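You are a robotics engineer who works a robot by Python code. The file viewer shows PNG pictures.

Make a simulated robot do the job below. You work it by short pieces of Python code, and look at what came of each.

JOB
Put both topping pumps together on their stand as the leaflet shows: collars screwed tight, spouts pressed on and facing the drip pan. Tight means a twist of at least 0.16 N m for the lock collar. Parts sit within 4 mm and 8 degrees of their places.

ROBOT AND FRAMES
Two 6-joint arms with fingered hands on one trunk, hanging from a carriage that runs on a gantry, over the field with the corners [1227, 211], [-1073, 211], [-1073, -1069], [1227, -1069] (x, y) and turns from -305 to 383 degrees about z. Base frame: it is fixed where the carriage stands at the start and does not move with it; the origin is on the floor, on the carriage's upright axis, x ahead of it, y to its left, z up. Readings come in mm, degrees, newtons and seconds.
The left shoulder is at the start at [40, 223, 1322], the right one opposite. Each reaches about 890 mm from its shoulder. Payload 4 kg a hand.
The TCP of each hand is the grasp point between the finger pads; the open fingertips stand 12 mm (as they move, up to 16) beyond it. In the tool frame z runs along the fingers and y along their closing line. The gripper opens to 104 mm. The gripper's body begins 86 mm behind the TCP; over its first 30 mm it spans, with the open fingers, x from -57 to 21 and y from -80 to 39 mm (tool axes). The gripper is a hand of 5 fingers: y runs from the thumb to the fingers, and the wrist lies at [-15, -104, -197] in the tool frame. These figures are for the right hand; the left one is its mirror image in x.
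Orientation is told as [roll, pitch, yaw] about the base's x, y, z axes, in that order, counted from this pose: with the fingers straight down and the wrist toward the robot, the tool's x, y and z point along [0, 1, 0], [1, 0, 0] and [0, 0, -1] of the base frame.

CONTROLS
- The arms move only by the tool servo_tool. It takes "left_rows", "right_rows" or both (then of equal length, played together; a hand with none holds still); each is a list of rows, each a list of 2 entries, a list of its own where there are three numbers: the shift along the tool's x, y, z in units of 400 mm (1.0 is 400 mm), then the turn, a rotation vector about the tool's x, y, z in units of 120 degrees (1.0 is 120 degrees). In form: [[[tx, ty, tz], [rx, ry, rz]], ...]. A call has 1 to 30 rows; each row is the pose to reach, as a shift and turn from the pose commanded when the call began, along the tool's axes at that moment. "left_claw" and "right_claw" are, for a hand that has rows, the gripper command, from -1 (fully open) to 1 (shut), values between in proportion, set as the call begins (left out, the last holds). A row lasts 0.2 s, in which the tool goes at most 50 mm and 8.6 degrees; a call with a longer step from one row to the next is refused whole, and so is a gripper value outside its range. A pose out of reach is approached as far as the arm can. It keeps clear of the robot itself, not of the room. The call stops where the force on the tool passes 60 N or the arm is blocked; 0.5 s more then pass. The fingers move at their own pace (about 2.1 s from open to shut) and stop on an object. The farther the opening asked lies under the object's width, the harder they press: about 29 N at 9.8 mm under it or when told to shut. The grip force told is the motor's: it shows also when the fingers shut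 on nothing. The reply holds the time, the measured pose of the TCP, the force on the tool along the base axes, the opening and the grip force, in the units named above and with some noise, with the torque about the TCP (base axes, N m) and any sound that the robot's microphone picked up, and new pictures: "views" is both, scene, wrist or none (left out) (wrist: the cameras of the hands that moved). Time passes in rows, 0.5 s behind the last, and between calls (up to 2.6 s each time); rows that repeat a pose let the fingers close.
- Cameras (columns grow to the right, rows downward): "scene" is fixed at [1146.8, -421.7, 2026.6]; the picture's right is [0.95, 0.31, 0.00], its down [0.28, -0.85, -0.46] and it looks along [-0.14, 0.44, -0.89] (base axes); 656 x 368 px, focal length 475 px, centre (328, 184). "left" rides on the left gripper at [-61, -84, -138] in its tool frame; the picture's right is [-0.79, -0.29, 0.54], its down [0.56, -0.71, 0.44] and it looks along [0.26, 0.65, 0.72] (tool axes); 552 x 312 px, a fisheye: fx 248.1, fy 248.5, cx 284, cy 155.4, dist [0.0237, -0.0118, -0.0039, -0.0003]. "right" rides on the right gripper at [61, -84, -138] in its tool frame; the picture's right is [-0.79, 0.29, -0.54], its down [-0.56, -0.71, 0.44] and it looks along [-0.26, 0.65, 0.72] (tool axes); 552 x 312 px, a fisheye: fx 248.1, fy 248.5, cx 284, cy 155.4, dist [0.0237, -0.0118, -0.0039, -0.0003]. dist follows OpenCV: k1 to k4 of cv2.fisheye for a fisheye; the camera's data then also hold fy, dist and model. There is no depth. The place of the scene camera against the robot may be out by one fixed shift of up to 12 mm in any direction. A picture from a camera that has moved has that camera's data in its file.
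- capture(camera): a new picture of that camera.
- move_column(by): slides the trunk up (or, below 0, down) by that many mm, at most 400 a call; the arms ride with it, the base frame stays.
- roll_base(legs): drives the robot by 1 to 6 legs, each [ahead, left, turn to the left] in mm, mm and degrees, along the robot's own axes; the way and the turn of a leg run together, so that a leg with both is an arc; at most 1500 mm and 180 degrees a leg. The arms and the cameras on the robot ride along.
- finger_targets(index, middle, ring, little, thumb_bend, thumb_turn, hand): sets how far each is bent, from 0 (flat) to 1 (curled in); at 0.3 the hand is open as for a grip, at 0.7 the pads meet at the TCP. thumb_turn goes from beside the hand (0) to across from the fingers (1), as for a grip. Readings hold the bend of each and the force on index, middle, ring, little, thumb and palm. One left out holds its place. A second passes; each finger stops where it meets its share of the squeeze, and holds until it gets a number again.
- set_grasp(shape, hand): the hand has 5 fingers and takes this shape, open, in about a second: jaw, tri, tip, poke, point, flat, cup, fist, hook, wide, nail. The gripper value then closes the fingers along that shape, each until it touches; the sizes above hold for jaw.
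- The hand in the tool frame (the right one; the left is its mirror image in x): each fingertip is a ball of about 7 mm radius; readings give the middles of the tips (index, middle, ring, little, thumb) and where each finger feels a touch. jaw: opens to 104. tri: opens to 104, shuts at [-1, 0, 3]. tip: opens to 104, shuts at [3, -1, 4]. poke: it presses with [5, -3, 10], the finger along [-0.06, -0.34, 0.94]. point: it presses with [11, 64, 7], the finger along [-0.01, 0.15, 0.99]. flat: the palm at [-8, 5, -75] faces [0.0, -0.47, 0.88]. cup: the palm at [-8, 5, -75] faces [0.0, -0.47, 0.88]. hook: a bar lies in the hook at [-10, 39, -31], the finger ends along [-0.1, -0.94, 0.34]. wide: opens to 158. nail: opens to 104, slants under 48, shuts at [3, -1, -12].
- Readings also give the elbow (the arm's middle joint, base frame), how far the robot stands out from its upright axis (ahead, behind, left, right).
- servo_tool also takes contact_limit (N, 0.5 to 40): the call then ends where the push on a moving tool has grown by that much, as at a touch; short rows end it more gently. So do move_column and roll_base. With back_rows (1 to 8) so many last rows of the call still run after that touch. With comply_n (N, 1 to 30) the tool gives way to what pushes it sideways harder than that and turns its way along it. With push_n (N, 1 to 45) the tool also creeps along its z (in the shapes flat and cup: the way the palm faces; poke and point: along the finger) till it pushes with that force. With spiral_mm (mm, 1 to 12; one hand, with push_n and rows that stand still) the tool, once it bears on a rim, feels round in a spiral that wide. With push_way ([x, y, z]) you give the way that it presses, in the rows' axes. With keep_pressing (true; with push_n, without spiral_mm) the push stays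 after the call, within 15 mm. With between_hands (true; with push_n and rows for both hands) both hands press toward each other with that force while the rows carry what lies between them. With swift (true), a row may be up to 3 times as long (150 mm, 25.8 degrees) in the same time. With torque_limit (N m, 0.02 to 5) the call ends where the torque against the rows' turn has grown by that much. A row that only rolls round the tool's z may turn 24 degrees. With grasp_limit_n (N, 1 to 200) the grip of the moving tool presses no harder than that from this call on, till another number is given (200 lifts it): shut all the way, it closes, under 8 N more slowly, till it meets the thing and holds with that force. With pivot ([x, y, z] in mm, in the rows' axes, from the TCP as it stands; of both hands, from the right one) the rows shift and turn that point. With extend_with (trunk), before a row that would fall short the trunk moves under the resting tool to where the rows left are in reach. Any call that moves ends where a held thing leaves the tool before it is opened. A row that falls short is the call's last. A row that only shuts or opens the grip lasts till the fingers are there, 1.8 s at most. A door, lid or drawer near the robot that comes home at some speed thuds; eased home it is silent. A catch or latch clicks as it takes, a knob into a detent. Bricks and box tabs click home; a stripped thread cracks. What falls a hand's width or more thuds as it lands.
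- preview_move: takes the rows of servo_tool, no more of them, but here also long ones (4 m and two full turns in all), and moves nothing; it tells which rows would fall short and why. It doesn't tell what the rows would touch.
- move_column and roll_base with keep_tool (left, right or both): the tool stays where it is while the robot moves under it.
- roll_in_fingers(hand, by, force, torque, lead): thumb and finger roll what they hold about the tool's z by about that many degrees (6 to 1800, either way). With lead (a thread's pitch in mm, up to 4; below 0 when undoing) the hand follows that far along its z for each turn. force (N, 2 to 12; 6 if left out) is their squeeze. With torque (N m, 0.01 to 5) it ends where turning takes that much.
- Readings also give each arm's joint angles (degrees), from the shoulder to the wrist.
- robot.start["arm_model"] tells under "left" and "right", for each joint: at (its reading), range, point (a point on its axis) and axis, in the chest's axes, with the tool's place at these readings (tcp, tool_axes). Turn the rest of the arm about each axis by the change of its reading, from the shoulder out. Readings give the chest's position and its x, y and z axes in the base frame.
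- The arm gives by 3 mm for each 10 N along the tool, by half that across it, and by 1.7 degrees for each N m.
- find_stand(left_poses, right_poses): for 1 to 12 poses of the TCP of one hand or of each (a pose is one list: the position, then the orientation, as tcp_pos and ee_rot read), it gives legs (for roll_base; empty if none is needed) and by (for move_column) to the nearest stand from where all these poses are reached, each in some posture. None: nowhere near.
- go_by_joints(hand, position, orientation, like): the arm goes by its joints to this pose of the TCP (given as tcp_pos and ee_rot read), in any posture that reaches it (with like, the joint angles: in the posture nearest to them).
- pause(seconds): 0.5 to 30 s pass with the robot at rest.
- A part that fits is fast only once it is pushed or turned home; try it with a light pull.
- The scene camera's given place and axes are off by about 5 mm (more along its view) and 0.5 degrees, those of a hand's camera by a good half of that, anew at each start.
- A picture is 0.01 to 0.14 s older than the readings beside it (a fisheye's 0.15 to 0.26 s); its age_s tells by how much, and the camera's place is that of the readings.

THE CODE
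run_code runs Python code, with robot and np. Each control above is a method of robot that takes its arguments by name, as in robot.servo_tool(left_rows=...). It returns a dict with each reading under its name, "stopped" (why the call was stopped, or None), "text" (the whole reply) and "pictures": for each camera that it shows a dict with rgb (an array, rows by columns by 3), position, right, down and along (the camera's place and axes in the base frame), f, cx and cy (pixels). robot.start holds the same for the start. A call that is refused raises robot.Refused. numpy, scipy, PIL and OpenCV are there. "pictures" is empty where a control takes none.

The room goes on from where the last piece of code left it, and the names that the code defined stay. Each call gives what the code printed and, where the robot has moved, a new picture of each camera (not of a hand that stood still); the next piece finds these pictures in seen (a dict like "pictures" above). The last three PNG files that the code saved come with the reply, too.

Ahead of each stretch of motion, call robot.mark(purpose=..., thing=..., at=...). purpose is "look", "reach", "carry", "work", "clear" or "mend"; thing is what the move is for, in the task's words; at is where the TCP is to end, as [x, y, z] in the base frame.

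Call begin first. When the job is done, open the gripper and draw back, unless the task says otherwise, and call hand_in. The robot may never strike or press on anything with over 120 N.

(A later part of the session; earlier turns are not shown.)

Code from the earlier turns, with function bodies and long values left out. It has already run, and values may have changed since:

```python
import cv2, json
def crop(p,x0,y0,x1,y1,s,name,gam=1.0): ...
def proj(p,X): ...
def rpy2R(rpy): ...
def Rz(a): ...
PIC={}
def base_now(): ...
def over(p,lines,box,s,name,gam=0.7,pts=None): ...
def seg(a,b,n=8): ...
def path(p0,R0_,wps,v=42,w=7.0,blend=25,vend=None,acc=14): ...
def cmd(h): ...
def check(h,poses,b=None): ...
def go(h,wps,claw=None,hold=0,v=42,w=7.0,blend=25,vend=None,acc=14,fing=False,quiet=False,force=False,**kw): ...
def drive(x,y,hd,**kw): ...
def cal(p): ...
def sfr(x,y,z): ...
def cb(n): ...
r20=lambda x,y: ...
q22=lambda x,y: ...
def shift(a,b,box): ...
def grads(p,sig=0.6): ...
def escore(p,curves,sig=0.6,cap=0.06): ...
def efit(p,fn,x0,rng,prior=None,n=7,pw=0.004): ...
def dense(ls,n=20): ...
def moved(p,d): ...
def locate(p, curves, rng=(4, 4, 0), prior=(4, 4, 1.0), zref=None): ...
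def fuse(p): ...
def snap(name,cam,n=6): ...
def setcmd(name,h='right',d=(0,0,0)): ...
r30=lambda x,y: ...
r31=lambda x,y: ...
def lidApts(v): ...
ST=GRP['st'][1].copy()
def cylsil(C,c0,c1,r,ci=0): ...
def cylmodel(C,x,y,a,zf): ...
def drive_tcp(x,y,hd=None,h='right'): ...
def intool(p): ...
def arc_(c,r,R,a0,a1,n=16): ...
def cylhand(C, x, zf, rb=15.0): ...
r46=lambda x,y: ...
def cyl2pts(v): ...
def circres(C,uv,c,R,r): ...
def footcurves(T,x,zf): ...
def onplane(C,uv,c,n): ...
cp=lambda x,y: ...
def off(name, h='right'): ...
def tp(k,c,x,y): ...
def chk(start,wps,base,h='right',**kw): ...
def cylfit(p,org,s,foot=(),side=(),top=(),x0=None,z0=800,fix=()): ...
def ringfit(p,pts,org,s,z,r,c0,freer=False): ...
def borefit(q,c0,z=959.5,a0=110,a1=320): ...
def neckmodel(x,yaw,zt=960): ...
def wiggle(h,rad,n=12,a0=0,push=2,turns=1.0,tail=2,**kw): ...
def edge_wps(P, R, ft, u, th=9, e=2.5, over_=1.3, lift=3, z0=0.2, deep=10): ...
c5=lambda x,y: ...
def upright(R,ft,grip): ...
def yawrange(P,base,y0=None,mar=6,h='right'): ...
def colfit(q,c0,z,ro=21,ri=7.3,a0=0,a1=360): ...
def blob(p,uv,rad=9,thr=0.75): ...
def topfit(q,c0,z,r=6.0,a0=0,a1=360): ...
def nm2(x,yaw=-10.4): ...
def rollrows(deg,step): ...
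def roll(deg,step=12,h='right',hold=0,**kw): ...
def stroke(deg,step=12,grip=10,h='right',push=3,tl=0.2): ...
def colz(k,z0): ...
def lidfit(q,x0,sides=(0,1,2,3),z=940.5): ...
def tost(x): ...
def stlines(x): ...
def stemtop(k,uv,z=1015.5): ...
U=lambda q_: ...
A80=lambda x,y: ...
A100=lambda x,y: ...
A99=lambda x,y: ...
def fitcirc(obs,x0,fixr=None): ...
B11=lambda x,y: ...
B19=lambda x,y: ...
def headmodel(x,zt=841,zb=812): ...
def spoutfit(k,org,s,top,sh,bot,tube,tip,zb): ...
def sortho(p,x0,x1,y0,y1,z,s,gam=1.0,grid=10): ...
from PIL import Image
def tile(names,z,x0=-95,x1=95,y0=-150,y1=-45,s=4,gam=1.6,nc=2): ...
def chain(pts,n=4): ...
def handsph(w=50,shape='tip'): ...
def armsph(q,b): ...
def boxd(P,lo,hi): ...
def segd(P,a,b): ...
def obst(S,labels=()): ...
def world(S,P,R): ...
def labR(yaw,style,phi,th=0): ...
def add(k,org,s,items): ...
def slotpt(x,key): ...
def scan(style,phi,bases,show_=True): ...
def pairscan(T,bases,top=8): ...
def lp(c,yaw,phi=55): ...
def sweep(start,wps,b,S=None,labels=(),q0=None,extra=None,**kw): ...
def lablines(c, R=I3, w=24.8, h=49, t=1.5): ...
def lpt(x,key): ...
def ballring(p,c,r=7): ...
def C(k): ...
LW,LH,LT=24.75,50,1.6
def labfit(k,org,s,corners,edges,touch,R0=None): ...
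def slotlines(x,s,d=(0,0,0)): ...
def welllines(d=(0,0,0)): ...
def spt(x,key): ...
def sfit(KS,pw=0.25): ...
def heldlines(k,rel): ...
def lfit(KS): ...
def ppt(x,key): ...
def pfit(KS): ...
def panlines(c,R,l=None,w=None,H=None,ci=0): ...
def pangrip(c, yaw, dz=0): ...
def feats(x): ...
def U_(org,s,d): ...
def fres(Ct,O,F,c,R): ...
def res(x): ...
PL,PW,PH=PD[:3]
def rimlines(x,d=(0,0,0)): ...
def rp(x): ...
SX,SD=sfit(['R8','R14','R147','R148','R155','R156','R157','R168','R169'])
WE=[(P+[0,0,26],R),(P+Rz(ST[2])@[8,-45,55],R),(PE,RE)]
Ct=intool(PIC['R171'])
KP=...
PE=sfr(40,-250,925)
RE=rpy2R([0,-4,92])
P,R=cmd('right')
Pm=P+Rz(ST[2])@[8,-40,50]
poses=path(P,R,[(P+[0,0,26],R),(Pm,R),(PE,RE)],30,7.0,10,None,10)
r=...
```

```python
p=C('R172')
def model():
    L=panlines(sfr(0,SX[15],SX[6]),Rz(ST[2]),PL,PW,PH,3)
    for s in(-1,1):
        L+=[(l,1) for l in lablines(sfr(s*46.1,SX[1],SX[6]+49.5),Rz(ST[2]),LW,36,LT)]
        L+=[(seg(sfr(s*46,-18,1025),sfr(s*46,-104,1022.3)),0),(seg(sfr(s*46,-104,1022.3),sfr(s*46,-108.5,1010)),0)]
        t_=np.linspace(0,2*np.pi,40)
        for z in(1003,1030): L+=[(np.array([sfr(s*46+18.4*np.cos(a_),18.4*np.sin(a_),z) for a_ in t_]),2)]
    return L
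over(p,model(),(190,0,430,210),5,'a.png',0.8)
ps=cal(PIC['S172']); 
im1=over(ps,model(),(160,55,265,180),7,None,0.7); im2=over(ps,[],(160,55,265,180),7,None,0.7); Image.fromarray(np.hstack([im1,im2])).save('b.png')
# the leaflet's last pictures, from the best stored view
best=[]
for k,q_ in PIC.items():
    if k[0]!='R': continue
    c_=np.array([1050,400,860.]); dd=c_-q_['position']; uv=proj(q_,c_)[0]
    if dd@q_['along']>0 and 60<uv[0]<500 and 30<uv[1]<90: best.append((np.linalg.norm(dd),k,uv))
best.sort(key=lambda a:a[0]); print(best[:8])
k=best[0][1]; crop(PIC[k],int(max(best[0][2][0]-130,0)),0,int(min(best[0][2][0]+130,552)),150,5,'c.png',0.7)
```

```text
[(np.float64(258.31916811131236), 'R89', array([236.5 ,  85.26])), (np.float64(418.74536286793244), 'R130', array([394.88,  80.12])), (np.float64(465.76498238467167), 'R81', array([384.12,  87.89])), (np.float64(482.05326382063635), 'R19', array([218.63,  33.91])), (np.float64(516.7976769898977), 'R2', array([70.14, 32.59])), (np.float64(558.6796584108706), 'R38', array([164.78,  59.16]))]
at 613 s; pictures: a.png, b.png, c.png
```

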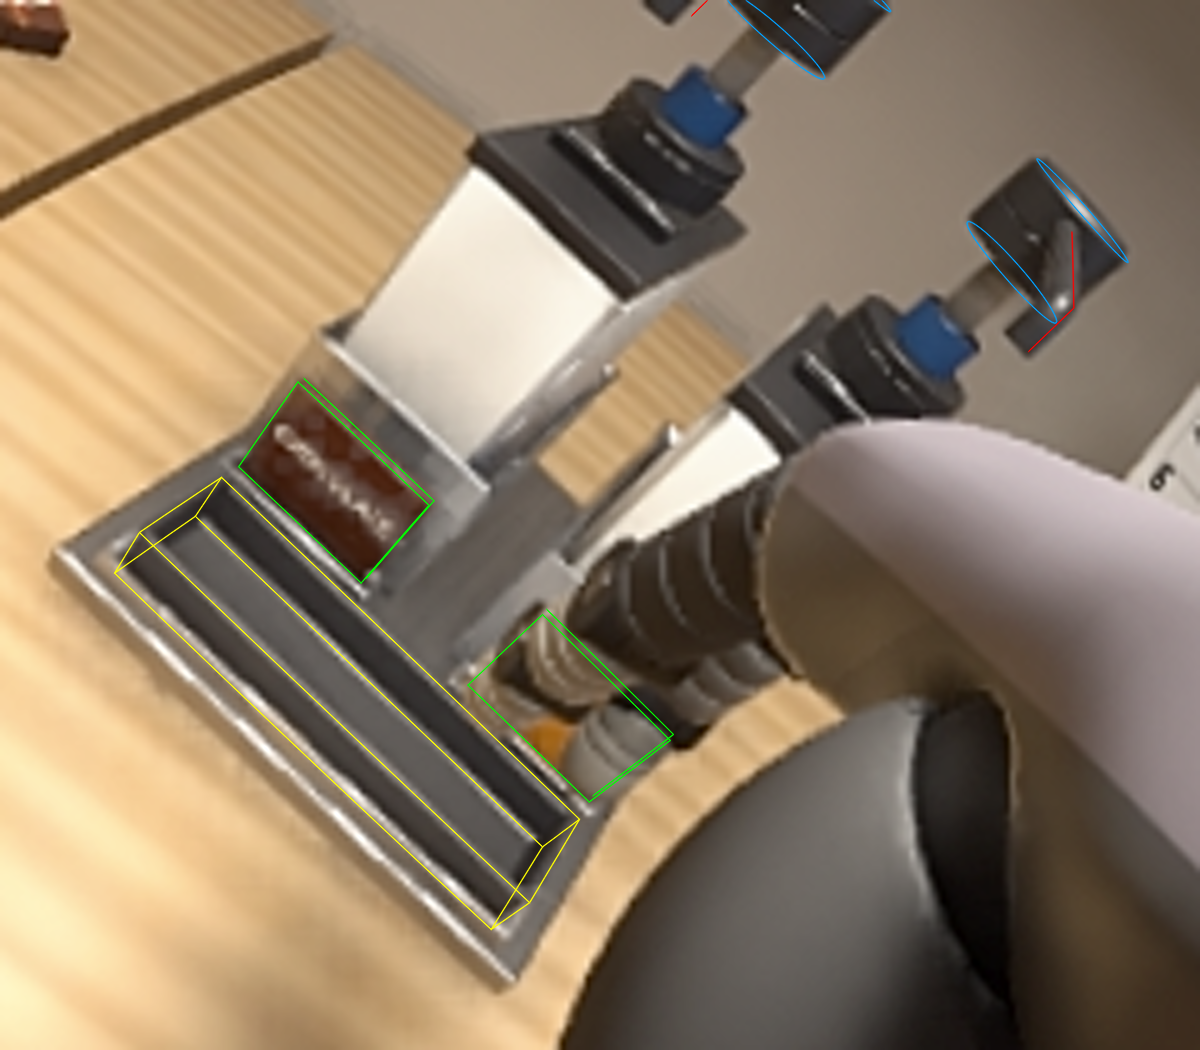

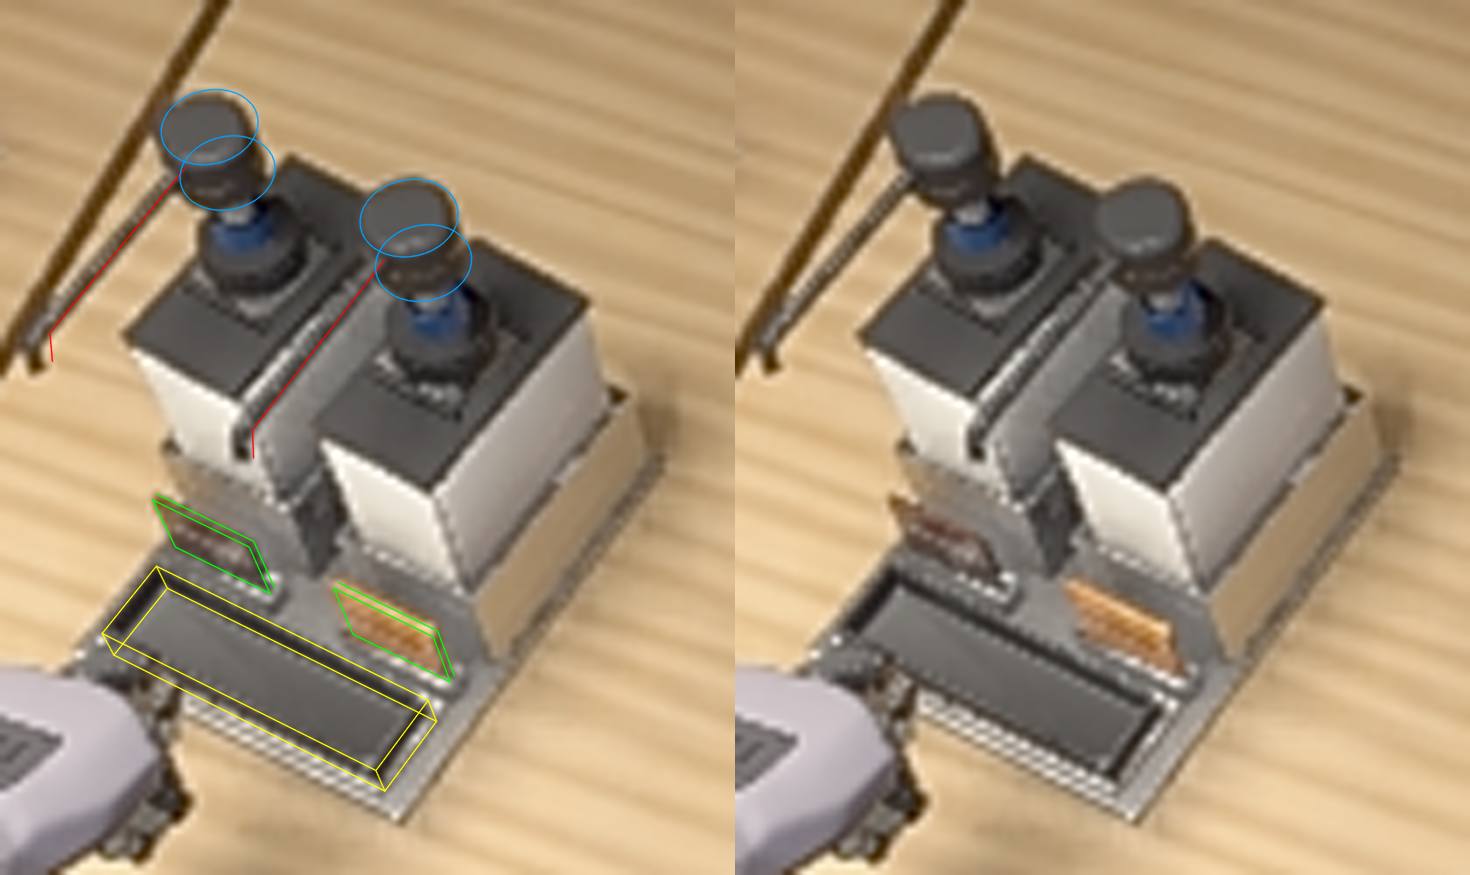

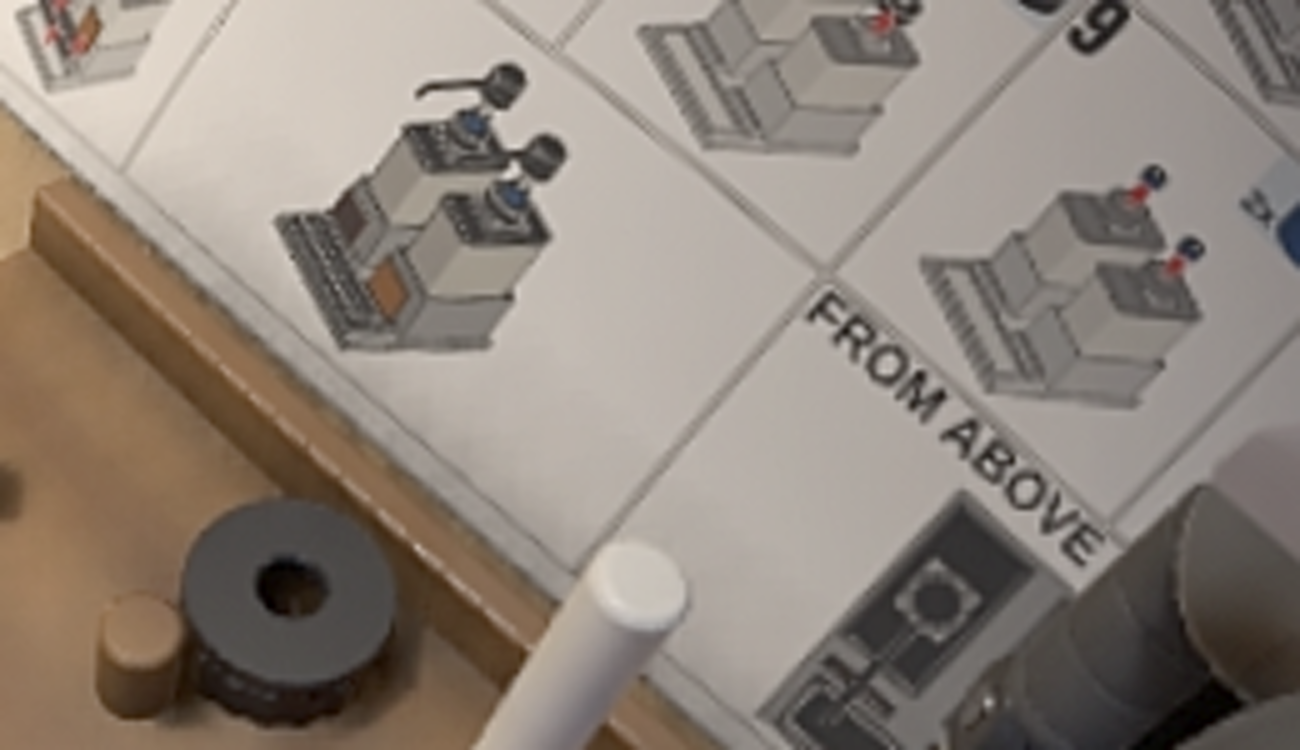

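```python
b=base_now(); P,R=cmd('right')
robot.mark(purpose='clear',thing='topping pumps',at=[float(P[0]+130),float(P[1]-130),float(P[2])])
r=drive(b[0]+130,b[1]-130,b[2])
snap('R173','right'); snap('S173','scene'); p=C('R173')
uv=proj(p,sfr(0,-60,920))[0]; print(uv)
x0=int(uv[0]-110); bx=(x0,0,x0+220,190)
Image.fromarray(np.hstack([over(p,[],bx,4,None,0.8),over(p,model(),bx,4,None,0.8)])).save('a.png')
s0=cal(PIC['S0']); Image.fromarray(np.vstack([cv2.resize(PIC['S0']['rgb'],None,fx=1.6,fy=1.6),cv2.resize(PIC['S173']['rgb'],None,fx=1.6,fy=1.6)])).save('b.png')
print(r['right_gripper_width'],r['left_gripper_width'])
```

```text
t=614.5 stop=None base=[319.5, -567.7, 89.8] chest z=1321
 right p=[704.2, -126.0, 924.5] rot=[-0.2, -4.1, 91.8] F=[0.3, 0.3, 0.2] T=[0.02, -0.01, -0.03] w=96.7 g=0.1 q=[-12.1, 37.6, 0.0, 122.6, 25.1, -64.8, 18.9]
[270.72   2.2 ]
96.7 103.8
at 617 s; pictures: scene, right, left, a.png, b.png
```

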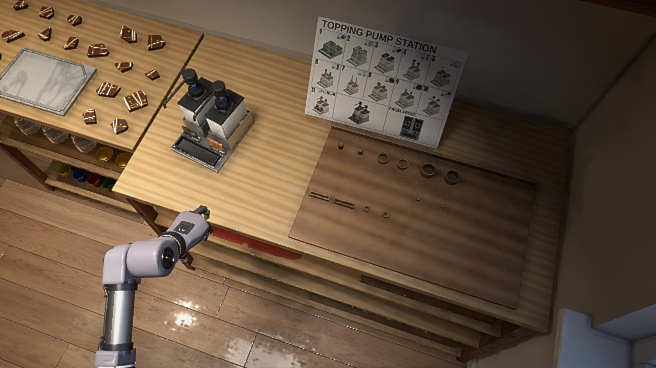

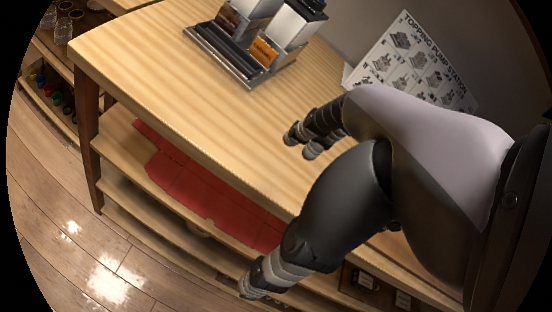

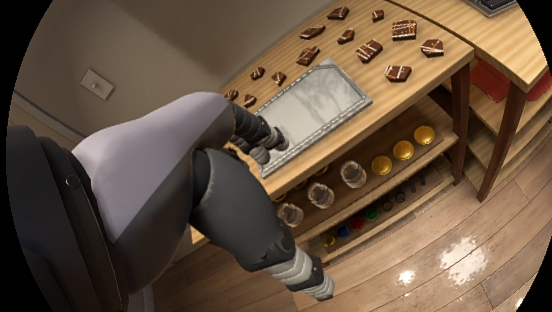

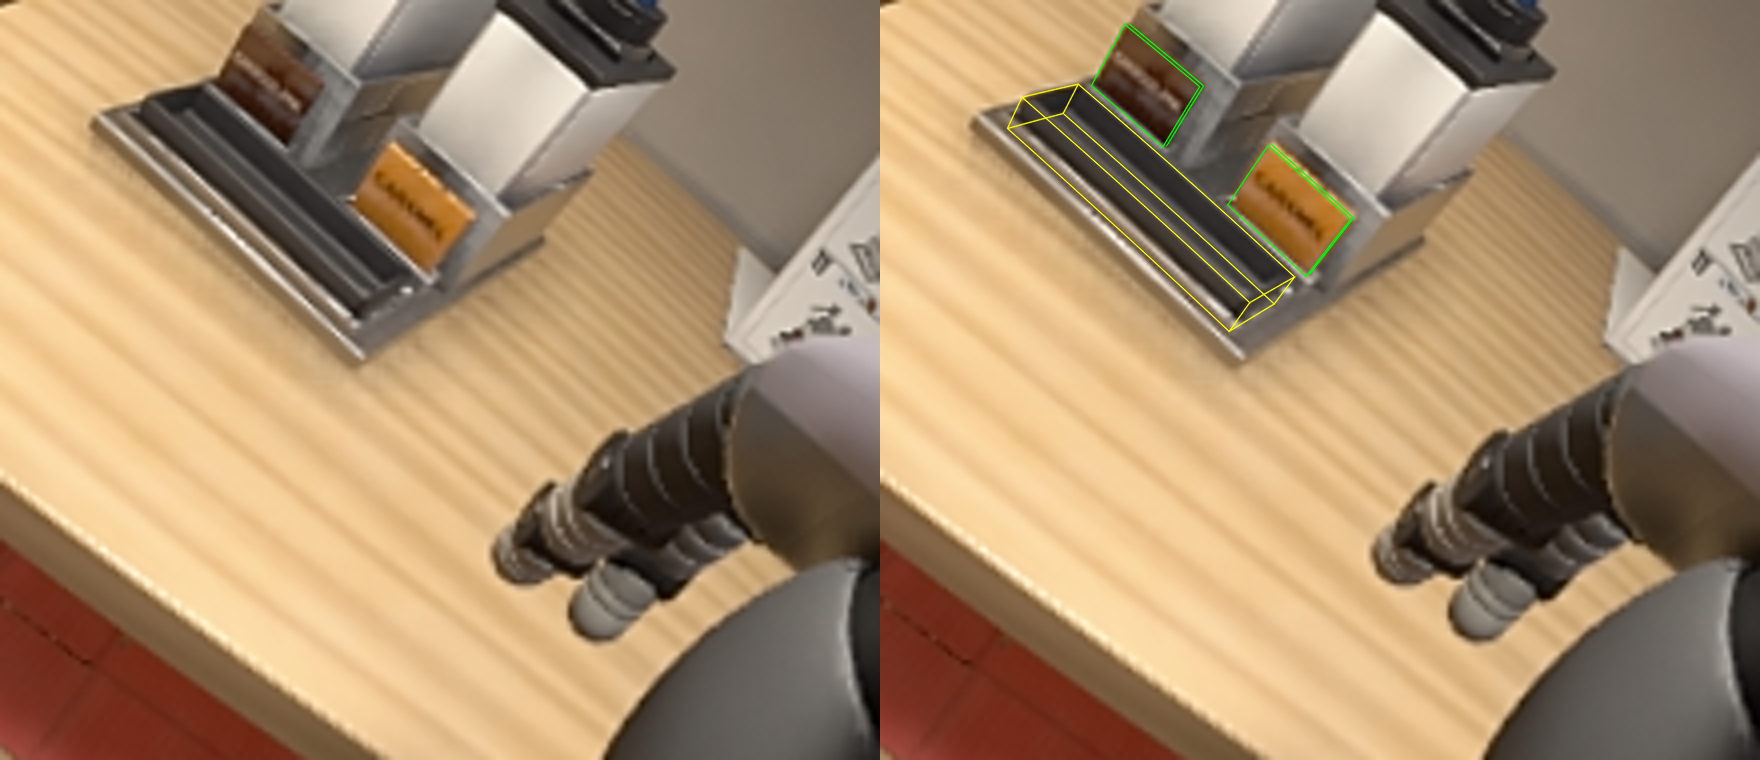

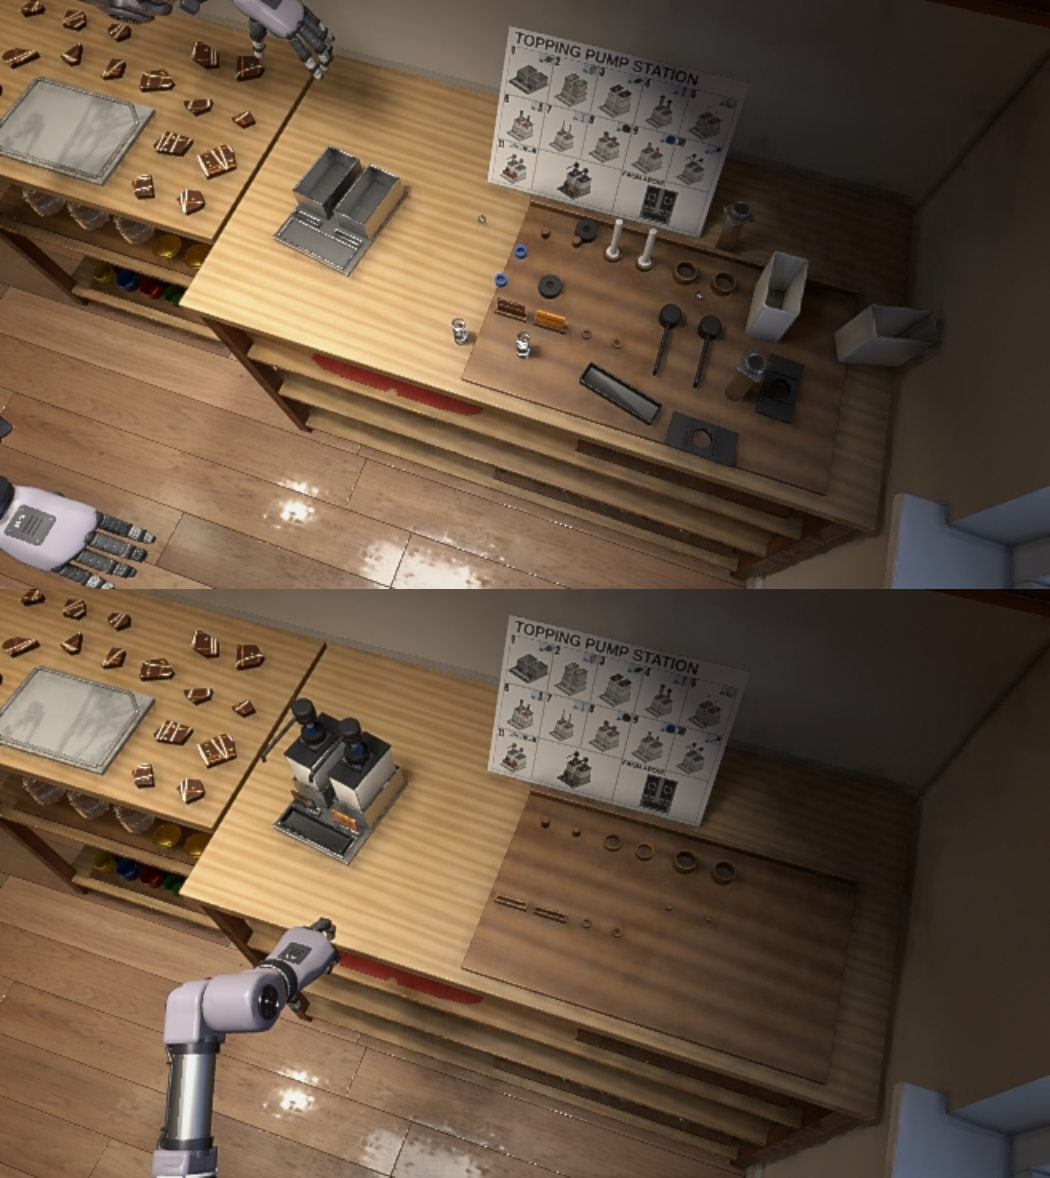

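Request:
hand_in()

```text
Handed in.
```

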